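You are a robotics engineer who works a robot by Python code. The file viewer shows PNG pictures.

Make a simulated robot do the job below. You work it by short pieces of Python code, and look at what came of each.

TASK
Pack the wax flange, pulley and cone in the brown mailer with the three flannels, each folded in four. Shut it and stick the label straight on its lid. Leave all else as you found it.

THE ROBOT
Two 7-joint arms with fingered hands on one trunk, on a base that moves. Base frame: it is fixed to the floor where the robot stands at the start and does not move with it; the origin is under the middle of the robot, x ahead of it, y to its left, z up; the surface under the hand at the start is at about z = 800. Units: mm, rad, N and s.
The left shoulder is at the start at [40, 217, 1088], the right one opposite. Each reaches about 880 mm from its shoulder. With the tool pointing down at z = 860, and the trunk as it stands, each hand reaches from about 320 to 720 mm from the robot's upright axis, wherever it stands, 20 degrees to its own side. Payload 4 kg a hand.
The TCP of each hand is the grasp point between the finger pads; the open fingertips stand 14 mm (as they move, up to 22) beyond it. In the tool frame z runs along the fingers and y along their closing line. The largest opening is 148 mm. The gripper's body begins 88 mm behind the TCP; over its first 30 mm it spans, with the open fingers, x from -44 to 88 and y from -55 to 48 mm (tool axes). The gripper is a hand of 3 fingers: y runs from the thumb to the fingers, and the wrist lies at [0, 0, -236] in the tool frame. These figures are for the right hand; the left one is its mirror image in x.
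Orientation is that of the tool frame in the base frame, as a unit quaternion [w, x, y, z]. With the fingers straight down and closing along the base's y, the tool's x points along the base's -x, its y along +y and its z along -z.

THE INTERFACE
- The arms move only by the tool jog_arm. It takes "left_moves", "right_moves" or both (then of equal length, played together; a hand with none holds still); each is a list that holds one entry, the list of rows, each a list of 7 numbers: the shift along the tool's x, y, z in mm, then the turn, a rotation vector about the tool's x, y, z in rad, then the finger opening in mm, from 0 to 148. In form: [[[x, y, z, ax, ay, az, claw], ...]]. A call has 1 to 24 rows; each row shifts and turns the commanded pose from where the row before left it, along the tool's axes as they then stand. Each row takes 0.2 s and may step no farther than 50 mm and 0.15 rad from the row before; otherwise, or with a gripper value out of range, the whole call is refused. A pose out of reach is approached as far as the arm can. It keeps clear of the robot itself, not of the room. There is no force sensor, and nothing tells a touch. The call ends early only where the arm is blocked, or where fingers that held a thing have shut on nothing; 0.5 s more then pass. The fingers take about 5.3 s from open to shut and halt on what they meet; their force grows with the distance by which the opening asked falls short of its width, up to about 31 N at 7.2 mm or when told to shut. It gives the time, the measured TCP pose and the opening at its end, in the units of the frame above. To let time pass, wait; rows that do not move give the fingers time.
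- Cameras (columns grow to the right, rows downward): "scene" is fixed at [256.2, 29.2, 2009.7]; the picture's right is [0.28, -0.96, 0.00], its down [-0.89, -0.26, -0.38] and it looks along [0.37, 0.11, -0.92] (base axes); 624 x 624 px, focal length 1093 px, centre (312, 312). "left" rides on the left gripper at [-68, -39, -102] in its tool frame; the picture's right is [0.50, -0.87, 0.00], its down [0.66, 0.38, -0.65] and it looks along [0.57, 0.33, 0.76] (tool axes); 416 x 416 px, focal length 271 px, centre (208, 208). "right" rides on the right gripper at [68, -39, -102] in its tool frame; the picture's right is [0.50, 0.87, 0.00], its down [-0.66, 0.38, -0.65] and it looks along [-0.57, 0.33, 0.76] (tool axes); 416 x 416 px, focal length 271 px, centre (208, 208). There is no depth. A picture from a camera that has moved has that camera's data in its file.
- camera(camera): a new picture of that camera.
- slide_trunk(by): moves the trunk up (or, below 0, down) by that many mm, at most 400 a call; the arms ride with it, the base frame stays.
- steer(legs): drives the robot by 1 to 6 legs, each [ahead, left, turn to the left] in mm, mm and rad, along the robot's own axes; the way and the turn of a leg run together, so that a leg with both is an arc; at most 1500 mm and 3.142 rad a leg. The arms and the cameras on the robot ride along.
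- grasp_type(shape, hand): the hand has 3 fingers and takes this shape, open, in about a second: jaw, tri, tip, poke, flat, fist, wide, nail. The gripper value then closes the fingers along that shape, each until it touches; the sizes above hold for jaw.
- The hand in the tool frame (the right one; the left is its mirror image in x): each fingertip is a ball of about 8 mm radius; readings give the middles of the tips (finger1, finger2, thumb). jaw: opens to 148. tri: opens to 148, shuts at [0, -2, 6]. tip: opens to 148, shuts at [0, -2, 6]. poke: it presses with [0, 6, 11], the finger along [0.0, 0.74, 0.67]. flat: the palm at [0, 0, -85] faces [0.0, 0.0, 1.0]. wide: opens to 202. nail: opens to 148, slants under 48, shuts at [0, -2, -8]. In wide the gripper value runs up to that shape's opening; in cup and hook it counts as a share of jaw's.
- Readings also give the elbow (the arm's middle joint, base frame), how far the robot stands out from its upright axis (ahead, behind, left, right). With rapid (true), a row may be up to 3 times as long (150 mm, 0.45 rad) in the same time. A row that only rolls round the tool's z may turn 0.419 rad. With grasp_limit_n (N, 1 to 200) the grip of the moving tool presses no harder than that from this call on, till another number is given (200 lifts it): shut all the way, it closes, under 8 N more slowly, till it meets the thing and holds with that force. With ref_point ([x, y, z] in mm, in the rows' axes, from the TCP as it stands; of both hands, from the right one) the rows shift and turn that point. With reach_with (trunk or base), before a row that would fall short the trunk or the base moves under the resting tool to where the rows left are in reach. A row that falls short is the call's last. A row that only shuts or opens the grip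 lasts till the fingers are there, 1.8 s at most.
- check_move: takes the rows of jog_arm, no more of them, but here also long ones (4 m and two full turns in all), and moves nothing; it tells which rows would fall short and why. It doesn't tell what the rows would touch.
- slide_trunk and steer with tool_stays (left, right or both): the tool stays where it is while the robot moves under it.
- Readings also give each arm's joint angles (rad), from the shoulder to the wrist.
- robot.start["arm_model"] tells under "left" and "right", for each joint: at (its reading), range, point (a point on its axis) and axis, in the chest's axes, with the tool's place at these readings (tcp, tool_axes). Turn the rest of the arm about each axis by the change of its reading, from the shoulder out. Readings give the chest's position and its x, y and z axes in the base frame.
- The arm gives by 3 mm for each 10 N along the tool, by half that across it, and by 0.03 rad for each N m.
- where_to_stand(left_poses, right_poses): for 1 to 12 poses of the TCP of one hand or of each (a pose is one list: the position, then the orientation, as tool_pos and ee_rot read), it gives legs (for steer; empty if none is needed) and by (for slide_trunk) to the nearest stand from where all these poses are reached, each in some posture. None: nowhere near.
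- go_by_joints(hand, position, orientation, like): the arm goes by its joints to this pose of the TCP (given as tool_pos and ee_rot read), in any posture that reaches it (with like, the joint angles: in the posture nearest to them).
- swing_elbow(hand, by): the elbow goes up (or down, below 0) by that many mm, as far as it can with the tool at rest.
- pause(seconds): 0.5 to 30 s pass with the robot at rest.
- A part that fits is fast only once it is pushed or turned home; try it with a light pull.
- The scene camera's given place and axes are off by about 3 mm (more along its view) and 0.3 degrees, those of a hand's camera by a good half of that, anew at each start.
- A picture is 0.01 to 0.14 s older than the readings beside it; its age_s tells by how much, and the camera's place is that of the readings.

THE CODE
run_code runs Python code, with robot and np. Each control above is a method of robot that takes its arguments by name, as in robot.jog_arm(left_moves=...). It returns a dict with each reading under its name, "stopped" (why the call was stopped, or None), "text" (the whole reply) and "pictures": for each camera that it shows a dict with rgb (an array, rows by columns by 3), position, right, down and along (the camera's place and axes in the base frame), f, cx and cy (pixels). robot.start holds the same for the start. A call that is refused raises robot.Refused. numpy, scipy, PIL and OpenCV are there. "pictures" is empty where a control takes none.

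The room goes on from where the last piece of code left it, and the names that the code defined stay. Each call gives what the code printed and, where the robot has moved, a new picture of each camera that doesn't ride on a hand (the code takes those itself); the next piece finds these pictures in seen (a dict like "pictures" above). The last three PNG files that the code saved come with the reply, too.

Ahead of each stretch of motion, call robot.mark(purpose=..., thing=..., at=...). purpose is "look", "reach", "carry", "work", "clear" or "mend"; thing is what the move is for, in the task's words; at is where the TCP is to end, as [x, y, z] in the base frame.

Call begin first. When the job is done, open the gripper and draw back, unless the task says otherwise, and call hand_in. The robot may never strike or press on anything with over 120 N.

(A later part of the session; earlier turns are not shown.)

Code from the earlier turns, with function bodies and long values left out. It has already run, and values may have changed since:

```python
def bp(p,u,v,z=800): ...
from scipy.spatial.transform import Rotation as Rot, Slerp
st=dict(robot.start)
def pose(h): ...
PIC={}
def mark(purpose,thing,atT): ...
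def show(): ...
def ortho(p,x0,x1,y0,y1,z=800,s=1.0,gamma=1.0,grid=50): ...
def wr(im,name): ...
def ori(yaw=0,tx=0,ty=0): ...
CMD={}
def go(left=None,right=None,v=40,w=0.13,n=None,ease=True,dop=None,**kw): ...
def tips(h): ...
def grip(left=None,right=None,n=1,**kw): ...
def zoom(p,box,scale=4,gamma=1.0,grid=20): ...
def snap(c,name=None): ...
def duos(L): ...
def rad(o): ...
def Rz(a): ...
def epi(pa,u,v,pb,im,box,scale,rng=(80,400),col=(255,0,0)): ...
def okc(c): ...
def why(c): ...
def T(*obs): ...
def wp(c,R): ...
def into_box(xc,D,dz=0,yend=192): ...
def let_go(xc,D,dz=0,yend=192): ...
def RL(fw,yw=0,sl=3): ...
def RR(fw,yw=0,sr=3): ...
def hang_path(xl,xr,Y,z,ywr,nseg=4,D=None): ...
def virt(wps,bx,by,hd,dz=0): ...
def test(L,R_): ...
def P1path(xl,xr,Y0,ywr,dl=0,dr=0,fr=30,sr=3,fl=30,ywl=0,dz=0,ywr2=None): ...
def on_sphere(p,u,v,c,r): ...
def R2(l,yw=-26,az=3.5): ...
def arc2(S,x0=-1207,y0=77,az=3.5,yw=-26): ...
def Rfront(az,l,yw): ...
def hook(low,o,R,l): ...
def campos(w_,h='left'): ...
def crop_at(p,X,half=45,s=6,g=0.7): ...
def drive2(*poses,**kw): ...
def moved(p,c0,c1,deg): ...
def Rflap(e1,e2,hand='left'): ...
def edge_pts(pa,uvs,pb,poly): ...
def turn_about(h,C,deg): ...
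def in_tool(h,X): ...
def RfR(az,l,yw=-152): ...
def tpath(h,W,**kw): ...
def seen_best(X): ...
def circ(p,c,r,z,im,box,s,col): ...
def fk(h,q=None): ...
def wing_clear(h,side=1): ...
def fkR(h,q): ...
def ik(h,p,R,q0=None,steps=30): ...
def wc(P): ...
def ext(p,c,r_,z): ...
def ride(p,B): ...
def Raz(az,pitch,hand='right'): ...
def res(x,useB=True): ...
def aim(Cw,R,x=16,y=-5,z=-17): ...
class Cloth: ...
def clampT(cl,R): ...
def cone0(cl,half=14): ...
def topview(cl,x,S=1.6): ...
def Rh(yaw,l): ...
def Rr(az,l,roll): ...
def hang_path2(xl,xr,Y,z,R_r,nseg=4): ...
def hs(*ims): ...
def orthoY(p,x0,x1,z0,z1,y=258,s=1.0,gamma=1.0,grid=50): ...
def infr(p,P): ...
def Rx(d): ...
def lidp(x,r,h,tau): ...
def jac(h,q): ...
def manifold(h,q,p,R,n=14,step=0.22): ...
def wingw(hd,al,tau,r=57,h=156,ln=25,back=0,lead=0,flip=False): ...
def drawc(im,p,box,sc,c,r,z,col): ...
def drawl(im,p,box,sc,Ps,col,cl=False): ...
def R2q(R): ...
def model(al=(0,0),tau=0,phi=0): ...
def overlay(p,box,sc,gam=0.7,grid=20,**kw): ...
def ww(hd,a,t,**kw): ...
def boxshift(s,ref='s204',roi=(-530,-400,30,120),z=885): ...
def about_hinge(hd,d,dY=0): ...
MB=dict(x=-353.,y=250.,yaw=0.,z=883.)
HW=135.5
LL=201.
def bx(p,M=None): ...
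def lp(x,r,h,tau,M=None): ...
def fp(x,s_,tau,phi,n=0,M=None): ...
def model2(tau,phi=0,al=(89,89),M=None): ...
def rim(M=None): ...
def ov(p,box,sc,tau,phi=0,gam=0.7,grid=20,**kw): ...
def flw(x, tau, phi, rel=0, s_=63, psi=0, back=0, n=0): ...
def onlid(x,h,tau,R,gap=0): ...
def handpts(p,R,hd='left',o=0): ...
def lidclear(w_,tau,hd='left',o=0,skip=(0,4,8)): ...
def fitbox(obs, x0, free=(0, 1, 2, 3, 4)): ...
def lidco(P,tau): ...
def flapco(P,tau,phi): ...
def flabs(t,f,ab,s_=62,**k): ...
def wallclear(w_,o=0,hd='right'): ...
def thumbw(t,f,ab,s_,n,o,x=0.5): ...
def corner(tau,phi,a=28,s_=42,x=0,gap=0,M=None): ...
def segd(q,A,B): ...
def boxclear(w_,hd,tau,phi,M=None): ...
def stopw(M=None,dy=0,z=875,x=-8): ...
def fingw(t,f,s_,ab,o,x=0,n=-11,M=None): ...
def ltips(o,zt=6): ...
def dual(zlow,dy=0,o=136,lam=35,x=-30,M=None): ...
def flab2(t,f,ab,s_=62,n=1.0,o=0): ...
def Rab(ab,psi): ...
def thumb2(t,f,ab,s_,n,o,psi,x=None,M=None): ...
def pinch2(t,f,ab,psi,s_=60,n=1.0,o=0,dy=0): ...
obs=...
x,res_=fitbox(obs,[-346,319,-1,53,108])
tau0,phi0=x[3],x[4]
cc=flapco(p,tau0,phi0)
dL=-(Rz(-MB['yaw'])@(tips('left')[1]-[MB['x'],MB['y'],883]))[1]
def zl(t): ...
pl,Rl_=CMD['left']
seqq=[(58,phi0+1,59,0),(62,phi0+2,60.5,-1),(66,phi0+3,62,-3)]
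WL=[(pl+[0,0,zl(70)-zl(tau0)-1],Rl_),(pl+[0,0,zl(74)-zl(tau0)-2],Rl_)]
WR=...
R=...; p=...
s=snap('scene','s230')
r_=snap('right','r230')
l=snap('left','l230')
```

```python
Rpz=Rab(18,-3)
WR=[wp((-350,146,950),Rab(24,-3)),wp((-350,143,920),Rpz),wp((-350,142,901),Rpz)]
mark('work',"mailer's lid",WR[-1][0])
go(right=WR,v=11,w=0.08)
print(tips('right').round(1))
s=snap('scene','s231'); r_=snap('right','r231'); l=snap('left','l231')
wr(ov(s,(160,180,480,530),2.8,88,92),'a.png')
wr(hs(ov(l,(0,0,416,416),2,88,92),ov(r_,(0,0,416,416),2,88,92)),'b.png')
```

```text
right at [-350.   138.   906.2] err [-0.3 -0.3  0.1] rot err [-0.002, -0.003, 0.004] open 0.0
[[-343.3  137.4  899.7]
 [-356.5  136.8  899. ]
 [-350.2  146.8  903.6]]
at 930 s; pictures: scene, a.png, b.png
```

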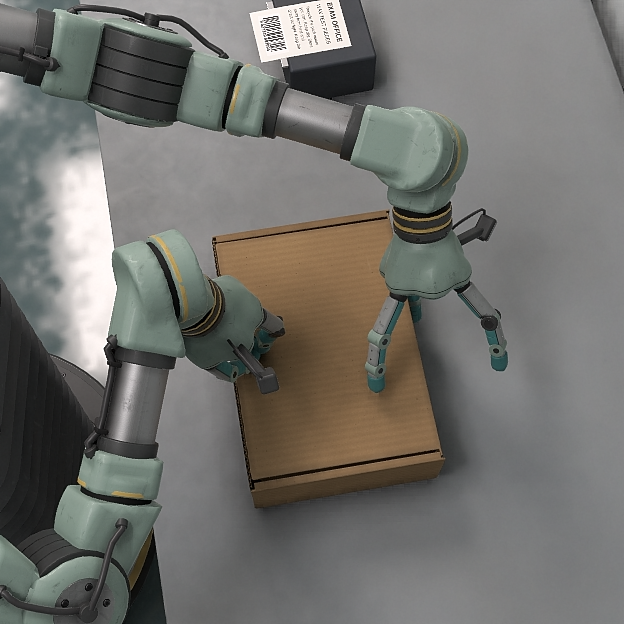

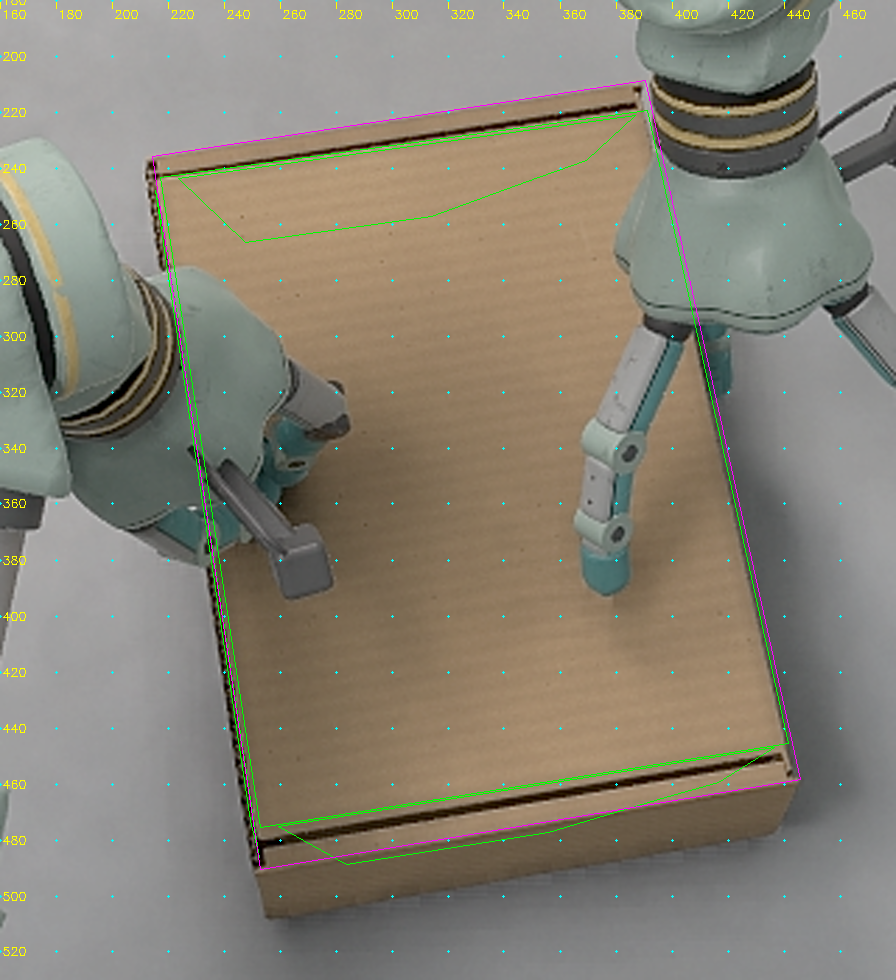

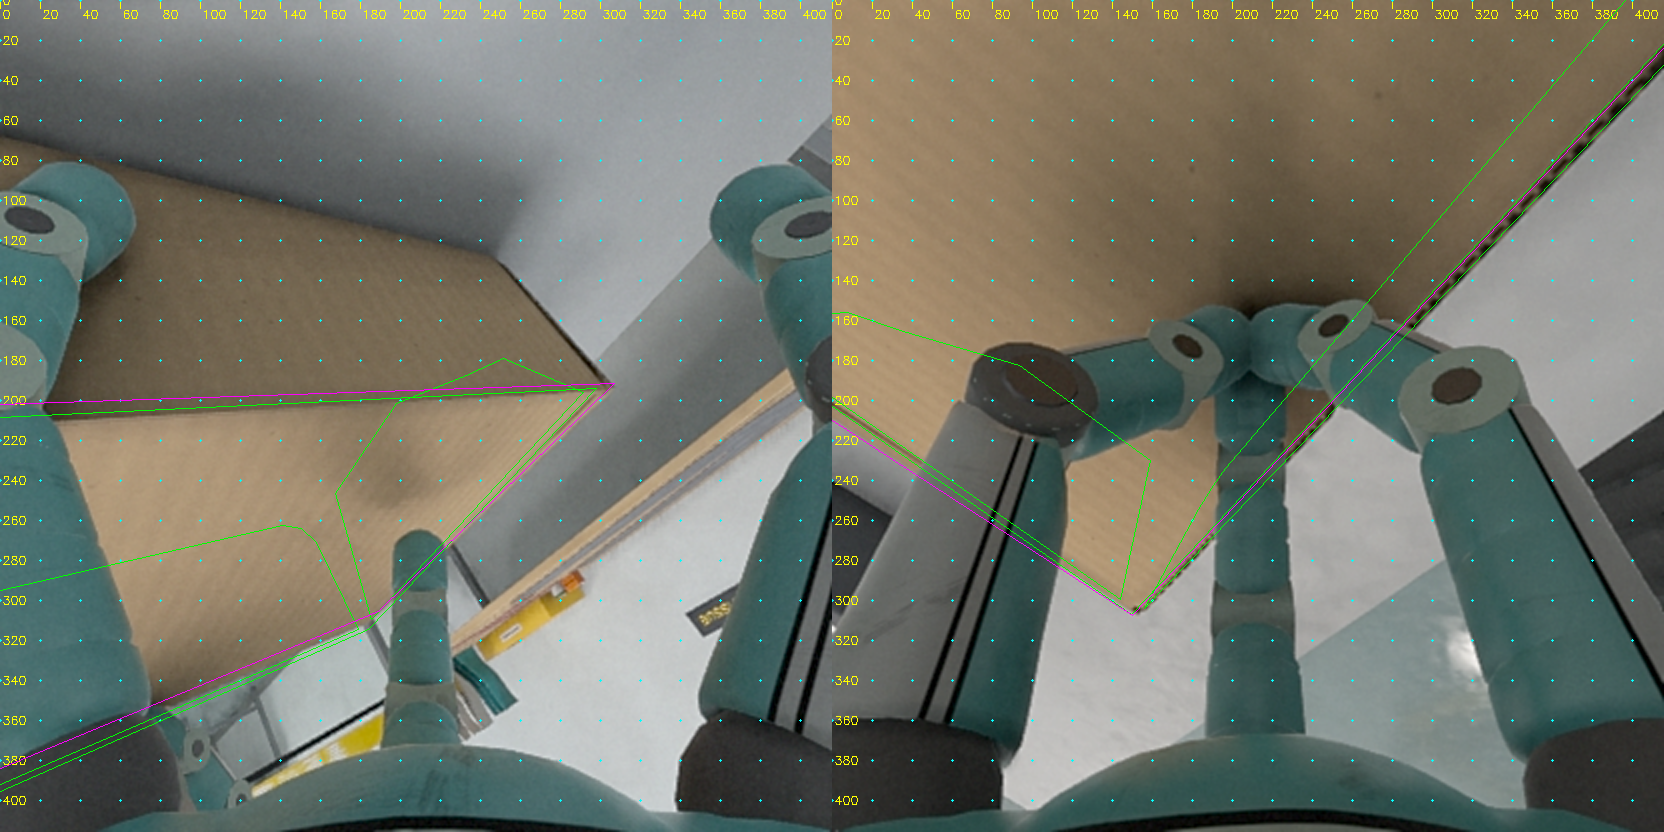

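```python
mark('work',"mailer's lid",(-350,142,892))
go(right=[wp((-350,142,892),Rpz)],v=4)
print(tips('right').round(1))
s=snap('scene','s232'); r_=snap('right','r232'); l=snap('left','l232')
wr(zoom(s,(190,190,470,520),3,0.7,20),'a.png')
wr(hs(zoom(l,(0,100,330,416),2.5,0.7,20),zoom(r_,(86,0,416,316),2.5,0.7,20)),'b.png')
```

```text
right at [-350.1  138.3  898.3] err [-0.3  0.1  1.2] rot err [-0.002, -0.003, 0.004] open 0.0
[[-343.6  136.8  891.3]
 [-356.4  137.2  891.6]
 [-350.3  147.2  895.7]]
at 931 s; pictures: scene, a.png, b.png
```

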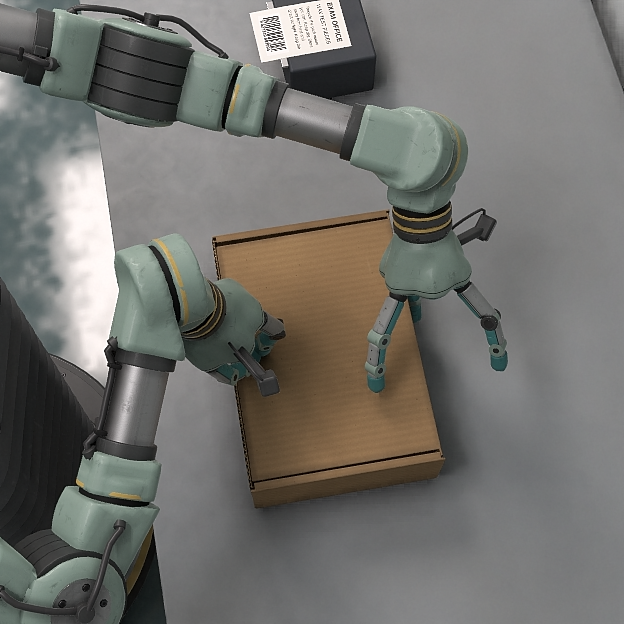

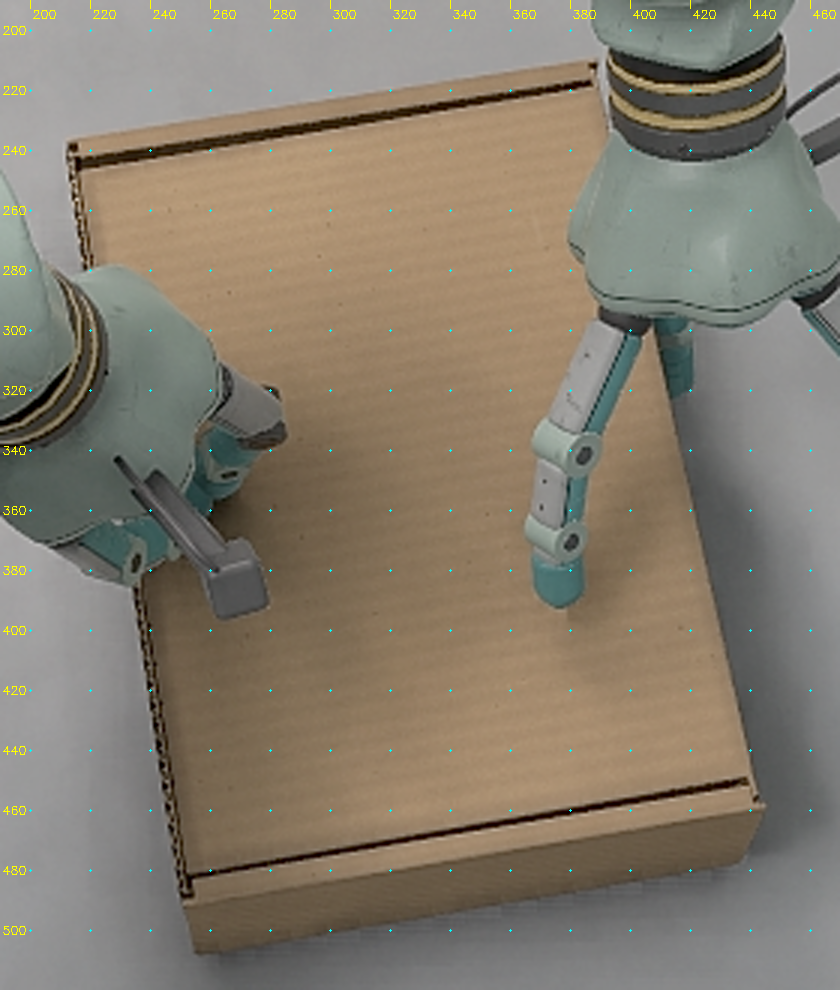

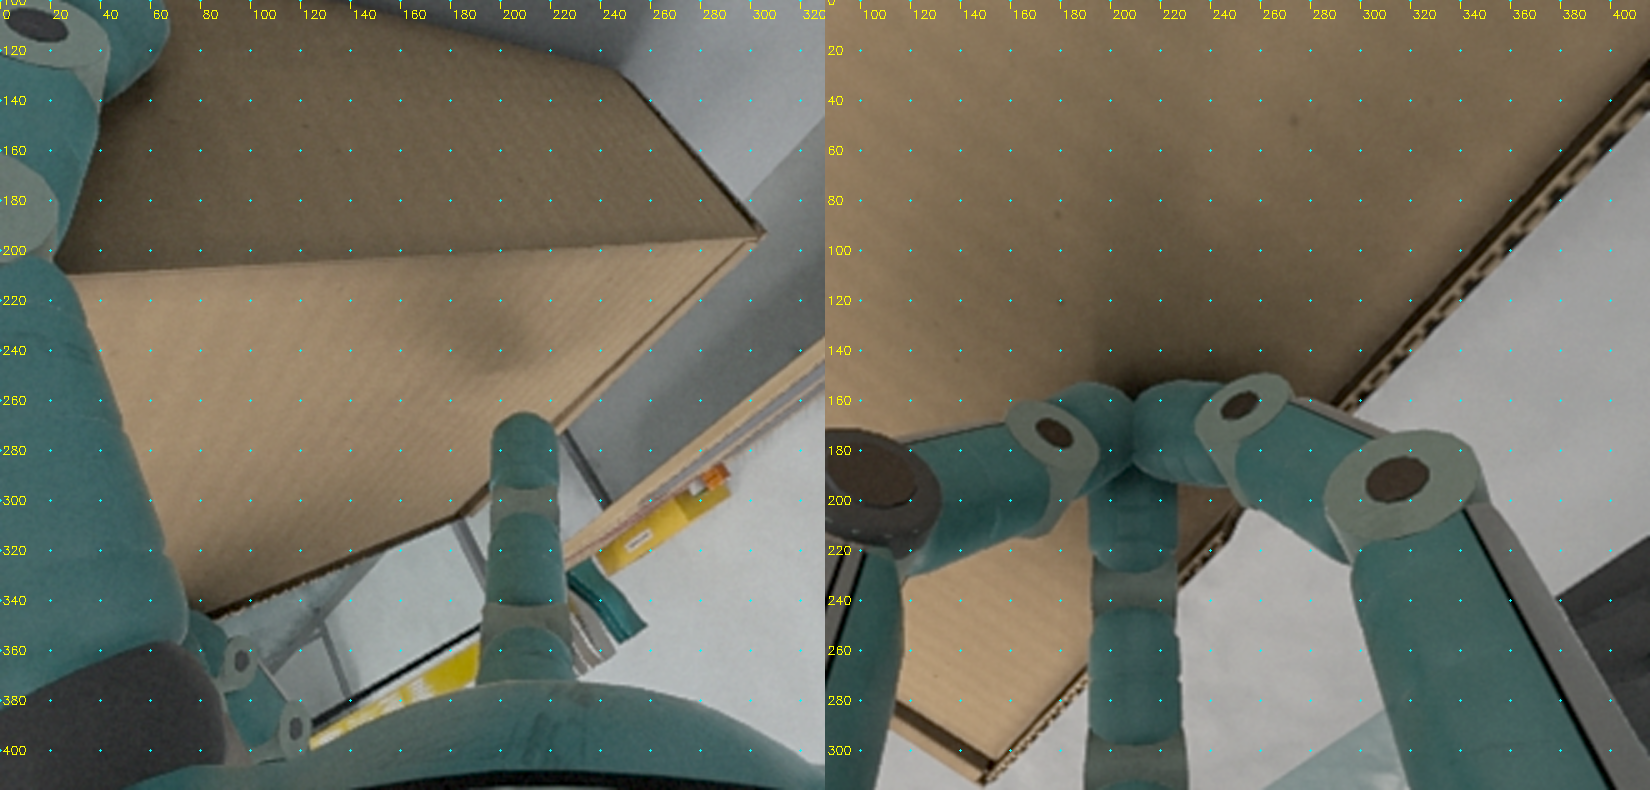

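```python
pl,Rl_=CMD['left']; pr,Rr_=CMD['right']; d=np.array([-8,-54,0.])
mark('mend','mailer',pr+d)
go(left=[(pl+d*0.15,Rl_),(pl+d,Rl_)],right=[(pr+d*0.15,Rr_),(pr+d,Rr_)],v=8)
s=snap('scene','s233')
wr(ortho(s,-560,-150,20,320,z=885,s=2.5,gamma=0.7,grid=25),'a.png')
wr(hs(zoom(PIC['l147'],(0,0,416,416),2,0.8,40),zoom(PIC['l139'],(0,0,416,416),2,0.8,40)),'b.png')
print(PIC['l147']['position'],PIC['l139']['position'])
```

```text
left at [-326.2  272.5  890.3] err [-0.4  0.2 -0. ] rot err [0.003, 0.001, -0.003] open 135.6
right at [-358.1   85.   897.9] err [-0.4  0.8  0.8] rot err [0.0, -0.003, 0.002] open 0.0
[-818.38  197.04 1063.39] [-795.48  122.56 1044.51]
at 933 s; pictures: scene, a.png, b.png
```

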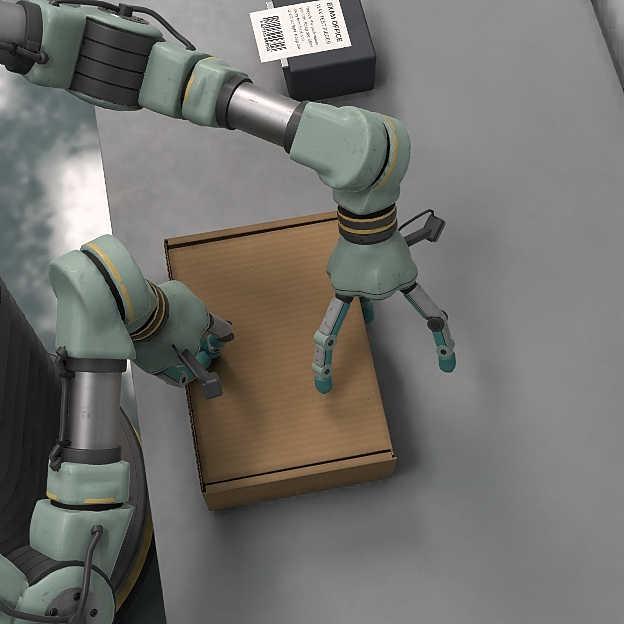

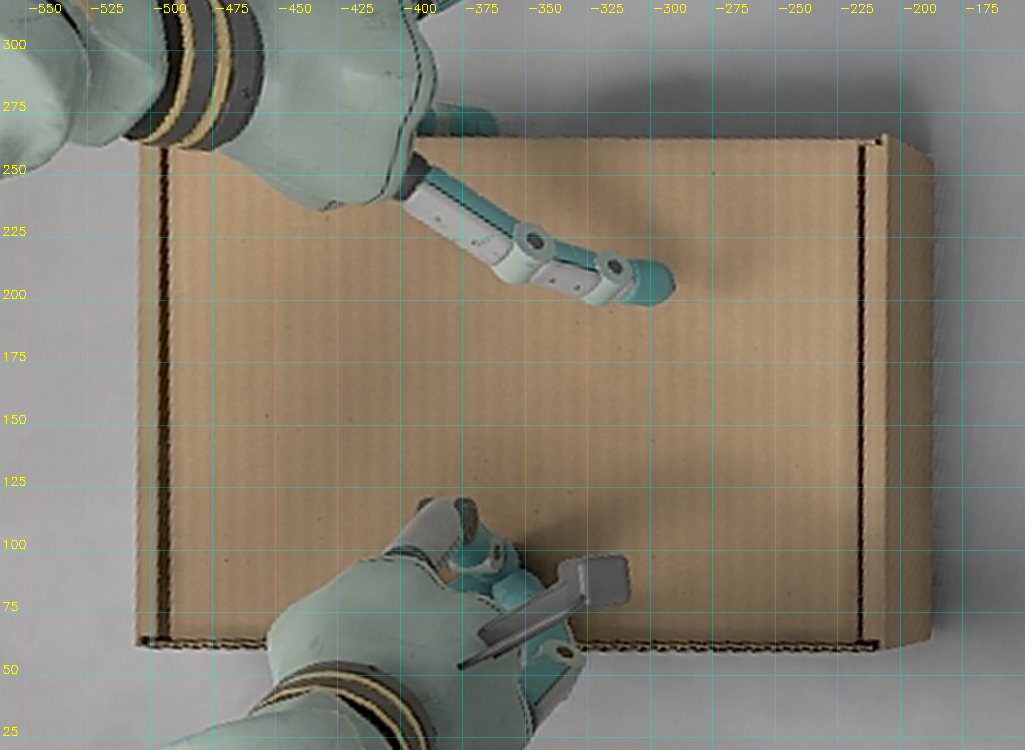

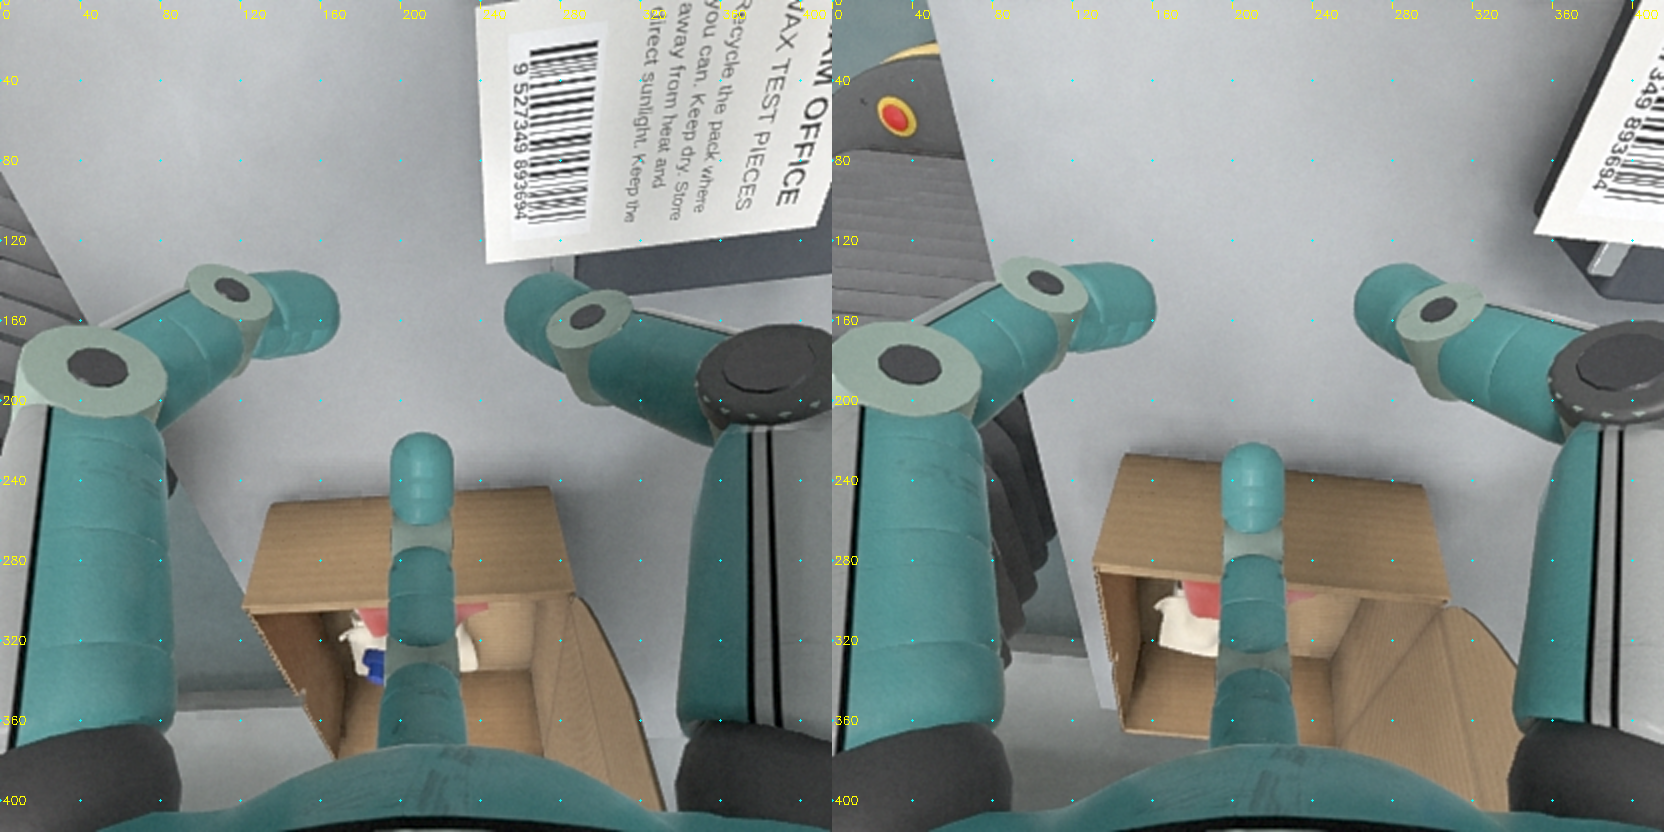

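```python
MB.update(x=-355.5,y=263.,yaw=-0.5)
def Rlab(ab,psi=0,yaw=0): return Rz(yaw)@Rx(ab)@Rot.from_euler('y',-psi,degrees=True).as_matrix()@ori(0)
Rg=Rlab(70,10); pg=np.array([-768.5,227,877.])
pre=wp(pg-Rg[:,2]*52+[0,0,-2],Rg)
pl,Rl_=CMD['left']; sl=Slerp([0,1],Rot.from_matrix([Rl_,Rg]))
WL=[(pl+[-12,6,70],Rl_,125),(np.array([-480,225,1010.]),sl(0.3).as_matrix(),90),(np.array([-690,150,960.]),sl(0.8).as_matrix(),48),pre+(34,)]
pr,Rr_=CMD['right']
WR=[(pr+[0,0,30],Rr_,0),(pr+[40,20,75],Rab(12,-8),0),(pr+[90,45,100],Rab(8,-14),0),(pr+[110,55,105],Rab(6,-16),0)]
print(tpath('left',WL,v=40),tpath('right',WR))
mark('reach','label',pre[0])
go(left=WL,right=WR,v=40,dop=7); show()
s=snap('scene','s234'); l=snap('left','l234'); r_=snap('right','r234')
wr(hs(zoom(l,(0,0,416,416),2,0.8,40),zoom(r_,(0,0,416,416),2,0.8,40)),'a.png')
wr(ortho(s,-860,-150,20,400,z=880,s=1.6,gamma=0.8,grid=50),'b.png')
```

```text
(True, 15, []) (True, 5, [])
left at [-778.6  174.2  892.4] err [-0.1  1.5 -0.3] rot err [-0.005, 0.0, -0.001] open 35.2
right at [-249.6  139.3 1001.9] err [-1.9  0.1 -0.2] rot err [-0.001, -0.006, 0.005] open 0.0
t 937.6 base [-421. -335.] 79.9 chest z 1279.8
left [-778.6  174.2  892.4] y [-0.   -0.35 -0.94] z [ 0.17  0.92 -0.34] open 35.2 jaw q [-0.492, 0.74, 0.138, 1.943, 0.264, -0.302, -2.438] elb [-889. -311. 1031.]
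right [-249.6  139.3 1001.9] y [-0.   -0.99 -0.1 ] z [-0.27  0.1  -0.96] open 0.0 jaw q [0.976, 0.45, -0.84, 1.819, 2.011, -2.257, -1.436] elb [ -12.  -69. 1107.]
at 938 s; pictures: scene, a.png, b.png
```

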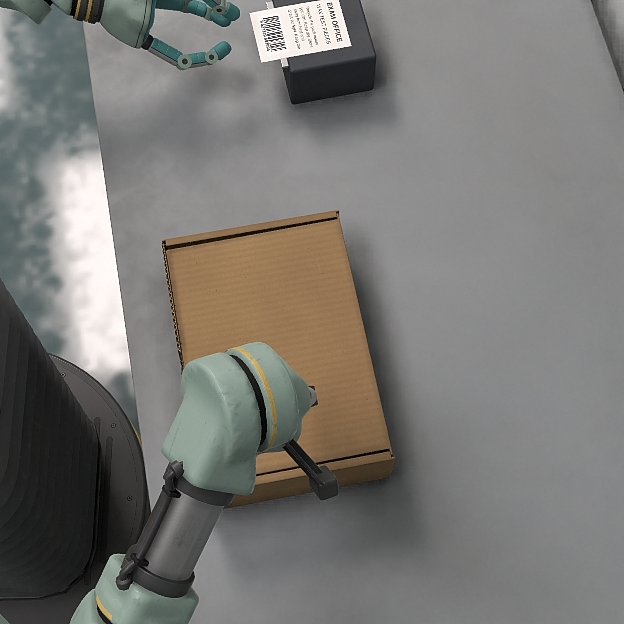

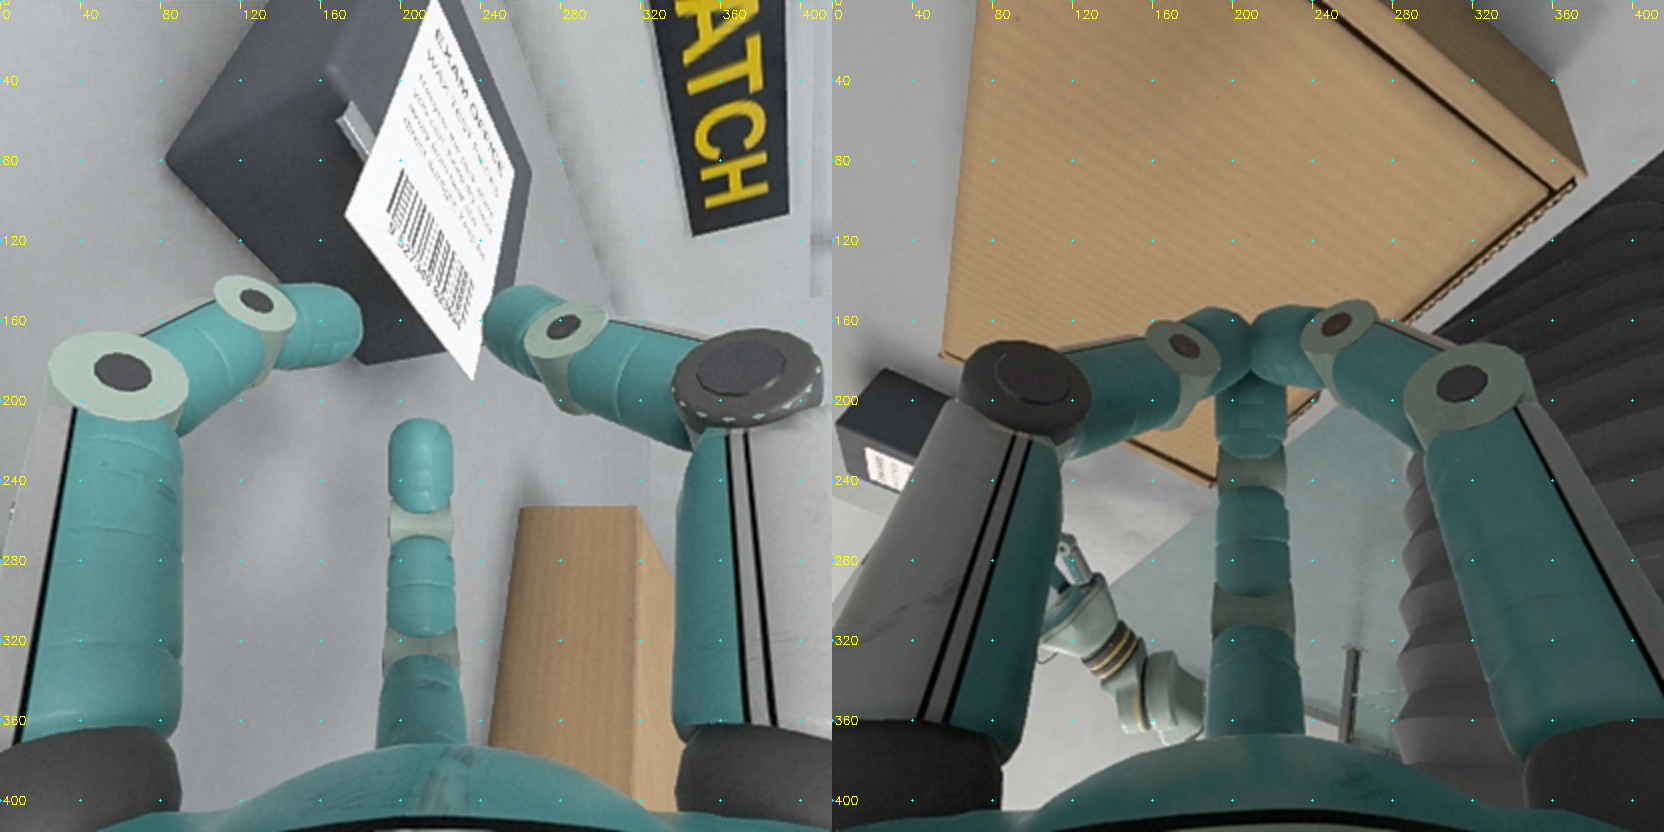

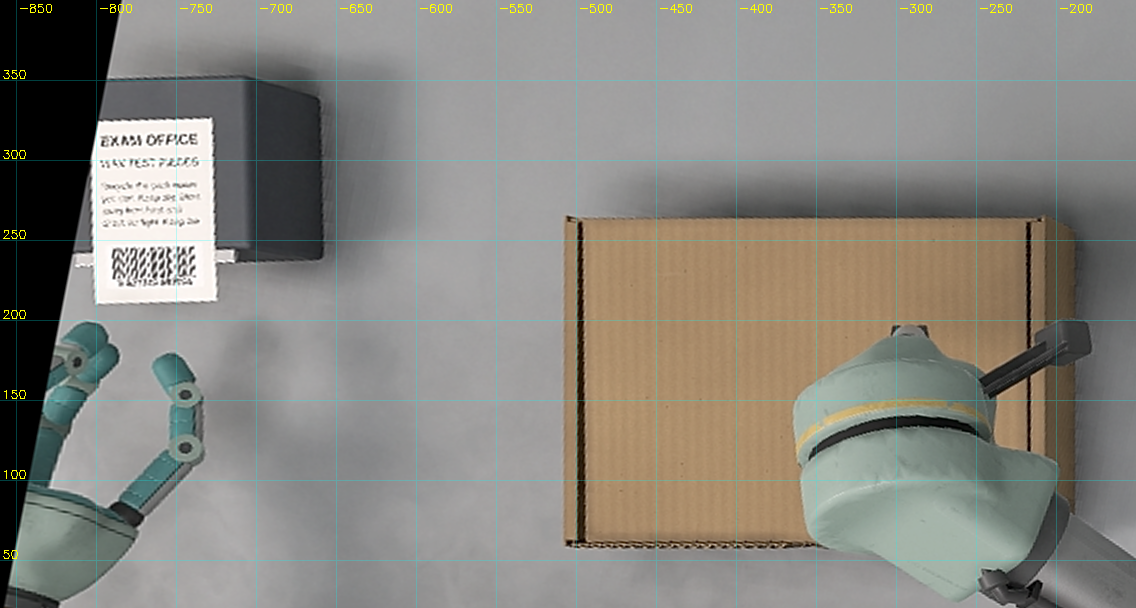

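```python
wr(hs(zoom(s,(240,0,380,110),6,1.2,10),zoom(l,(150,30,280,200),4,1.3,10)),'a.png')
for a,b in (((250.5,12.8),(172,107.5)),((261.3,61.3),(236,190)),((351.7,46),(257.5,86))):
    T((s,*a),(l,*b))
```

```text
[-804.  212.  875.] err 1.0 from left 49
[-729.  213.  876.] err 0.5 from left 65
[-731.  327.  876.] err 0.3 from left 161
at 938 s; pictures: a.png
```

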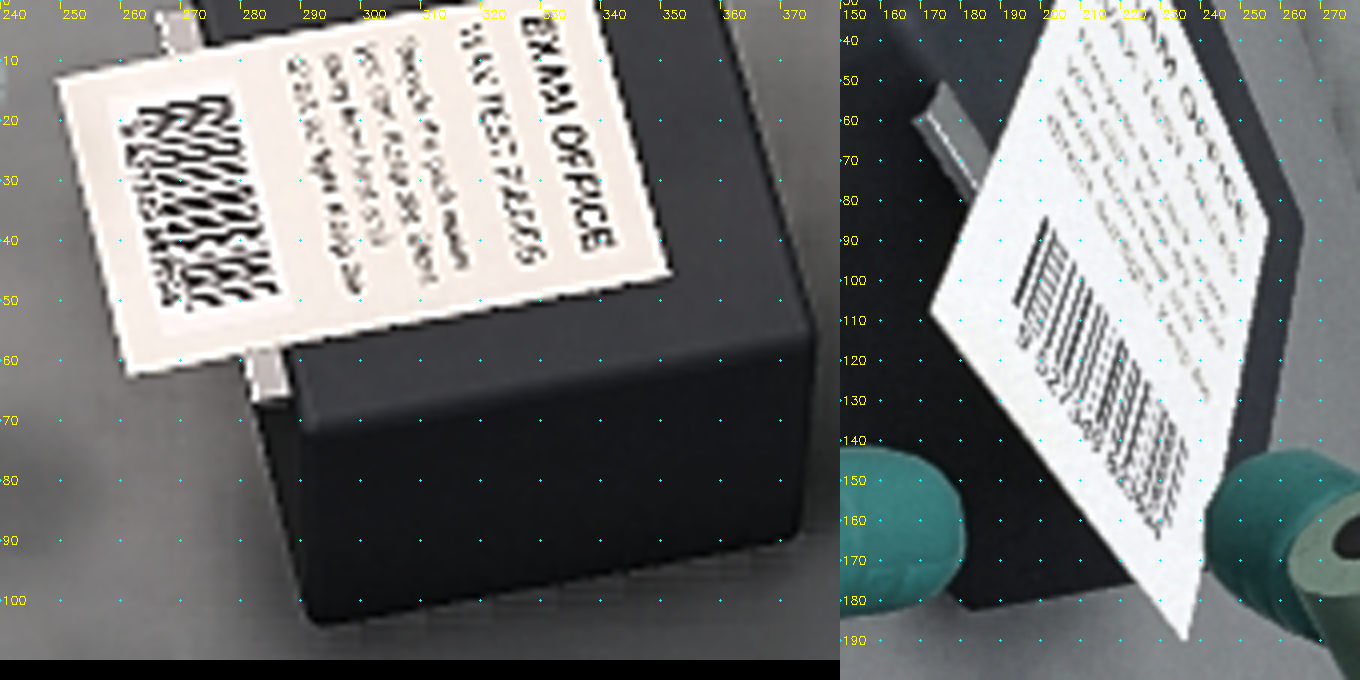

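```python
print(bp(s,281,62,873),bp(l,169,60,873))
Rg=Rlab(77,8,1); pg=np.array([-766.5,223.5,875.3])
W=[wp(pg+[-6,-30,-3],Rg)+(32,),wp(pg+[-1,-8,-4],Rg)+(28,),wp(pg+[0,0,-1.5],Rg)+(22,)]
mark('reach','label',pg)
go(left=W,v=12,w=0.08)
print(tips('left').round(1))
s=snap('scene','s235'); l=snap('left','l235')
wr(hs(zoom(s,(180,0,400,140),4,1.0,20),zoom(l,(60,0,380,280),2,1.0,20)),'a.png')
```

```text
[-726.05  236.87  873.  ] [-816.48  235.36  873.  ]
left at [-767.1  219.   873.4] err [0.1 1.7 0.2] rot err [0.002, 0.001, 0.001] open 21.6
[[-775.5  220.9  868. ]
 [-758.7  218.8  868.1]
 [-765.9  225.2  886.1]]
at 939 s; pictures: scene, a.png
```

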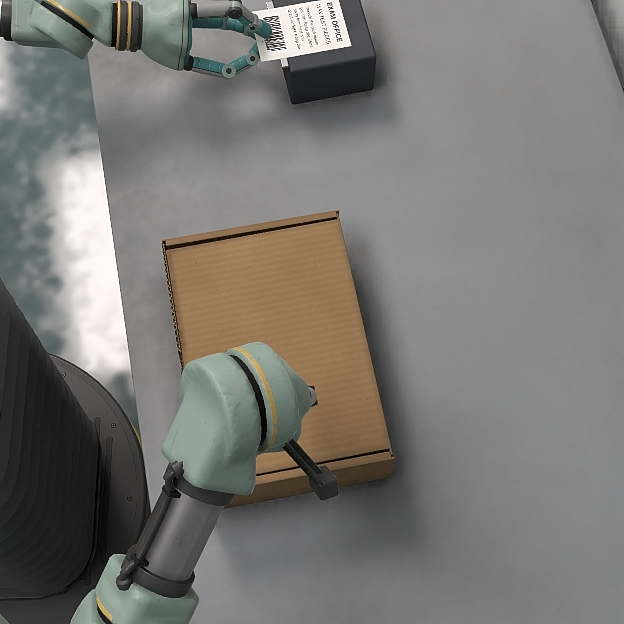

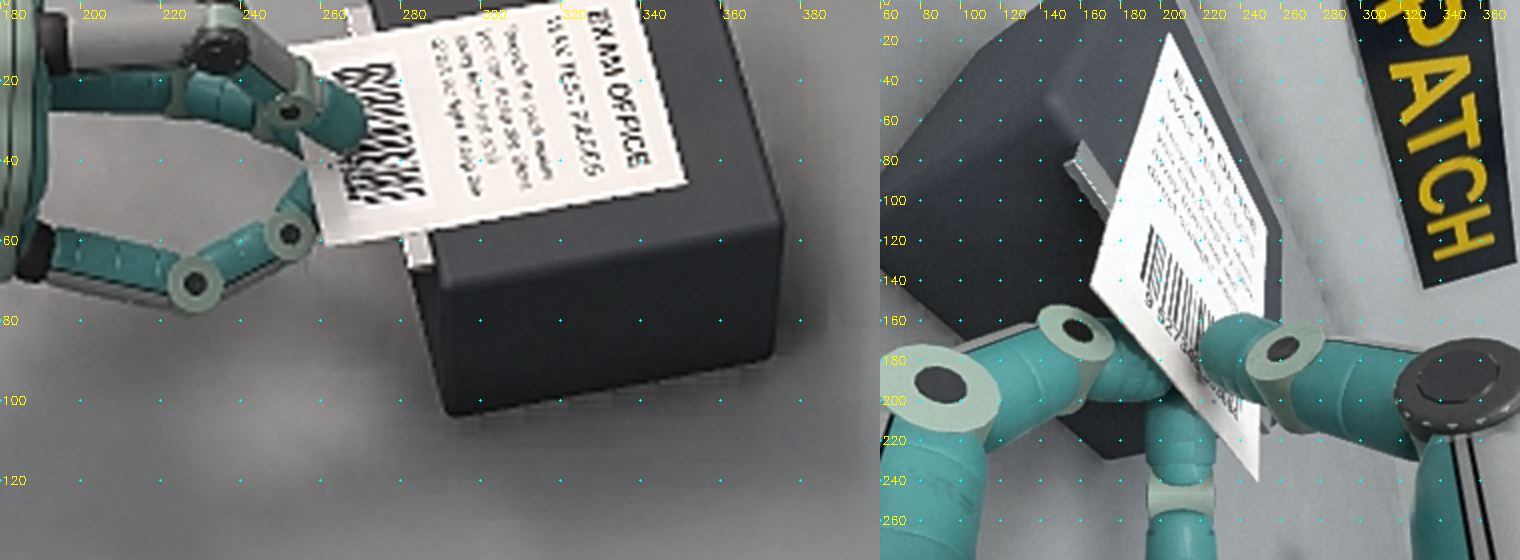

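```python
go(left=[wp(pg+[0,2.5,-1],Rg)+(22,)],v=12)
grip(left=0,grasp_limit_n=10)
print(tips('left').round(1))
l=snap('left','l236a')
mark('work','label',pg+[0,-4,14])
go(left=[wp(pg+[0,-2,14],Rg)],v=4)
print(tips('left').round(1))
s=snap('scene','s236'); l=snap('left','l236')
wr(hs(zoom(s,(180,0,400,140),3,1.0,20),zoom(PIC['l236a'],(100,0,340,280),2,1.0,20),zoom(l,(100,0,340,280),2,1.0,20)),'a.png')
```

```text
left at [-767.4  221.2  873.4] err [-0.2  1.5 -0.3] rot err [-0.001, 0.001, 0.001] open 22.4
left at [-766.9  221.9  874.1] err [0.4 2.1 0.4] rot err [0.002, 0.002, -0.0] open 1.0
[[-771.9  226.9  869.9]
 [-760.2  226.8  870.7]
 [-766.2  229.7  881.9]]
left at [-767.3  217.3  887.8] err [-0.1  2.  -0.9] rot err [-0.001, 0.001, 0.001] open 1.0
[[-772.3  222.3  883.5]
 [-762.6  221.3  884.4]
 [-766.7  225.1  895.5]]
at 943 s; pictures: scene, a.png
```

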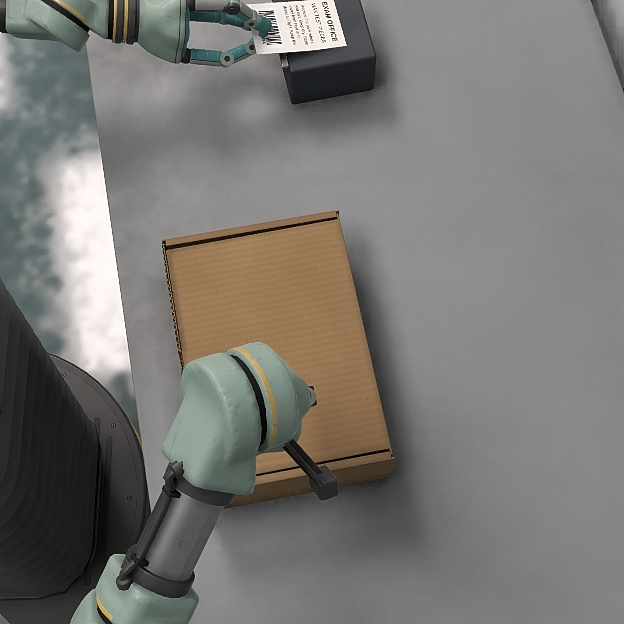

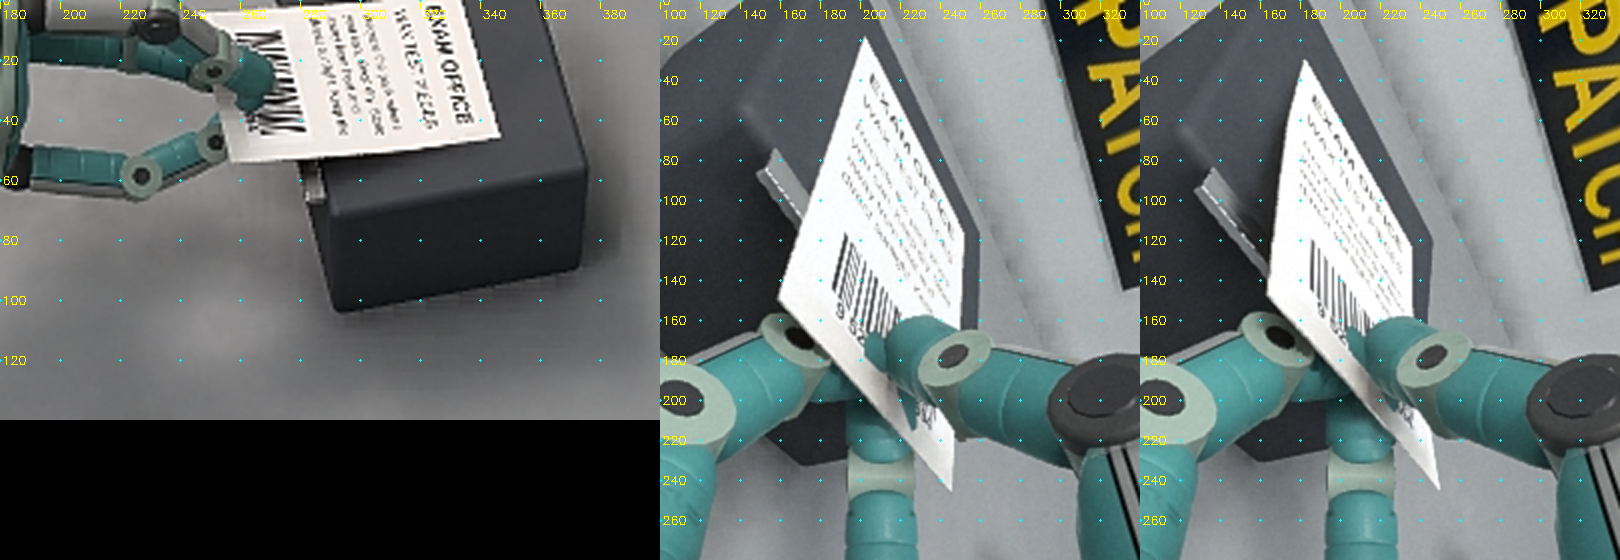

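```python
mark('carry','label',(-720,160,975))
go(left=[wp(pg+[0,-18,40],Rg),wp(pg+[12,-42,75],Rlab(79,8,1)),wp((-720,160,975),Rlab(82,8,1))],v=16)
print(tips('left').round(1))
s=snap('scene','s237'); l=snap('left','l237')
wr(hs(zoom(s,(140,0,400,140),4,1.0,20),zoom(l,(60,0,340,280),2,1.0,20)),'a.png')
```

```text
left at [-720.   156.   973.4] err [ 0.7  2.1 -0.4] rot err [-0.002, -0.001, 0.001] open 1.0
[[-725.   161.3  969.6]
 [-715.3  160.2  970.4]
 [-719.4  163.1  981.8]]
at 945 s; pictures: scene, a.png
```

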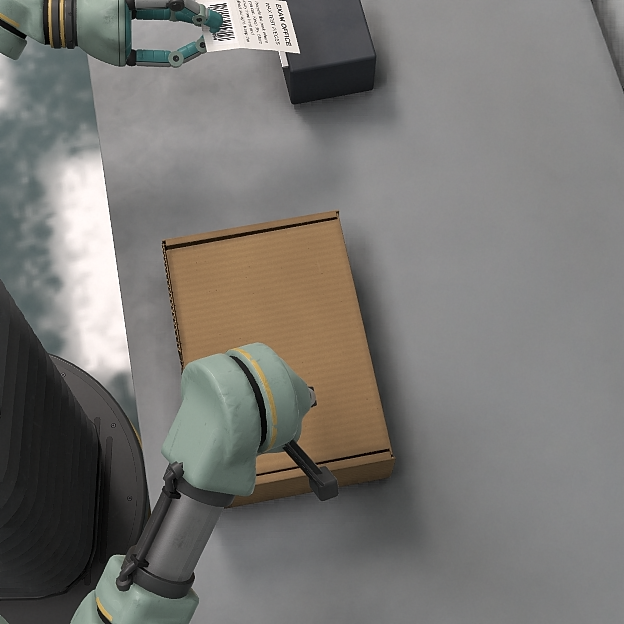

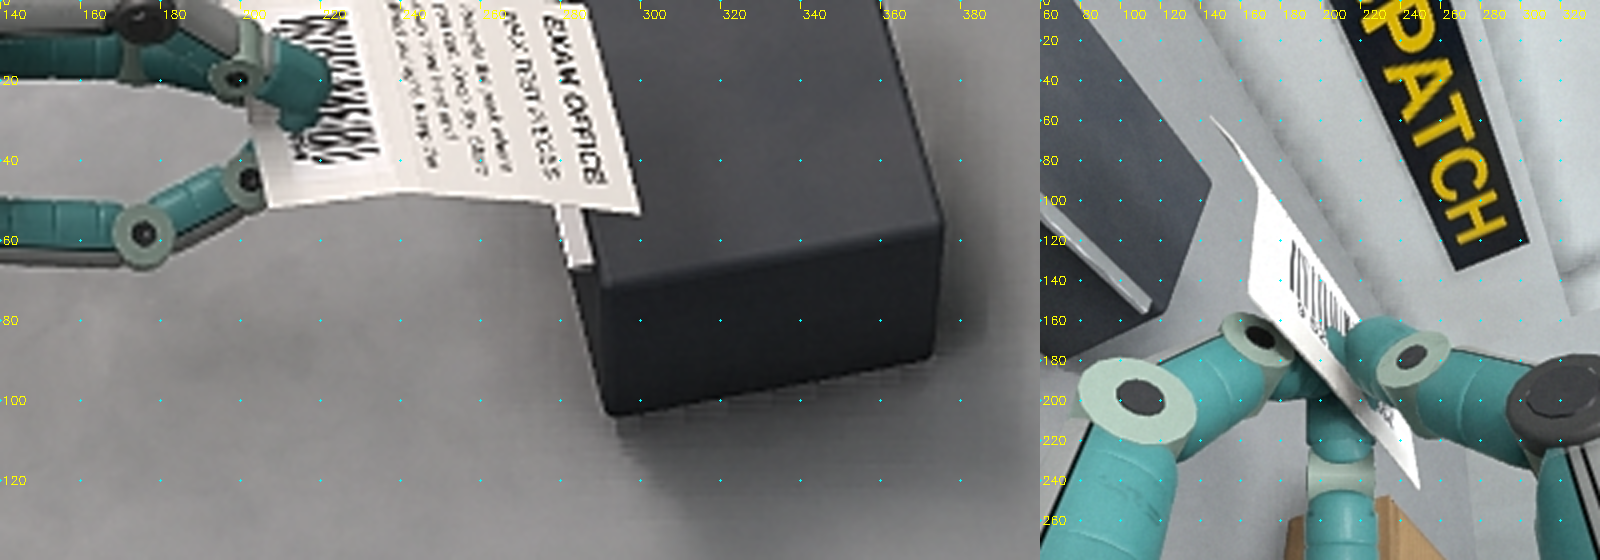

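```python
Rc=Rlab(78,8,-0.5)
WL=[wp((-540,128,985),Rlab(81,8,0.3)),wp((-356,120,968),Rc)]
Rw=Rab(5,-28)
WR=[wp((-215,185,985),Rab(5,-24)),wp((-205,205,960),Rw)]
print(tpath('left',WL),tpath('right',WR),test(WL+[wp((-356,118,930),Rlab(66,8,-0.5)),wp((-356,118,903),Rlab(58,8,-0.5))],WR+[wp((-355,205,930),Rab(0,-25)),wp((-355,205,892),Rab(0,-25))]))
mark('carry','label',(-356,120,968))
go(left=WL,right=WR,v=30); show()
s=snap('scene','s238'); l=snap('left','l238'); r_=snap('right','r238')
wr(zoom(s,(150,200,420,520),3,1.0,20),'a.png')
wr(hs(zoom(l,(0,0,416,416),2,1.0,20),zoom(r_,(0,0,416,416),2,1.0,20)),'b.png')
```

```text
(True, 10, []) (True, 3, []) (True, [])
left at [-356.5  115.3  966.1] err [ 0.4  1.5 -1.2] rot err [-0.001, 0.0, -0.003] open 1.0
right at [-202.5  202.4  965.5] err [-0.3 -0.1  0.4] rot err [-0.001, -0.004, 0.002] open 0.0
t 951.5 base [-421. -335.] 79.9 chest z 1279.2
left [-356.5  115.3  966.1] y [-0.   -0.21 -0.98] z [ 0.15  0.97 -0.21] open 1.0 jaw q [0.175, 0.18, -1.096, 2.105, -0.485, -1.618, -1.571] elb [-650. -174.  924.]
right [-202.5  202.4  965.5] y [-0.01 -1.   -0.09] z [-0.47  0.08 -0.88] open 0.0 jaw q [0.874, 0.372, -0.548, 1.407, 1.925, -2.178, -1.948] elb [ -34.  -75. 1078.]
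at 952 s; pictures: scene, a.png, b.png
```

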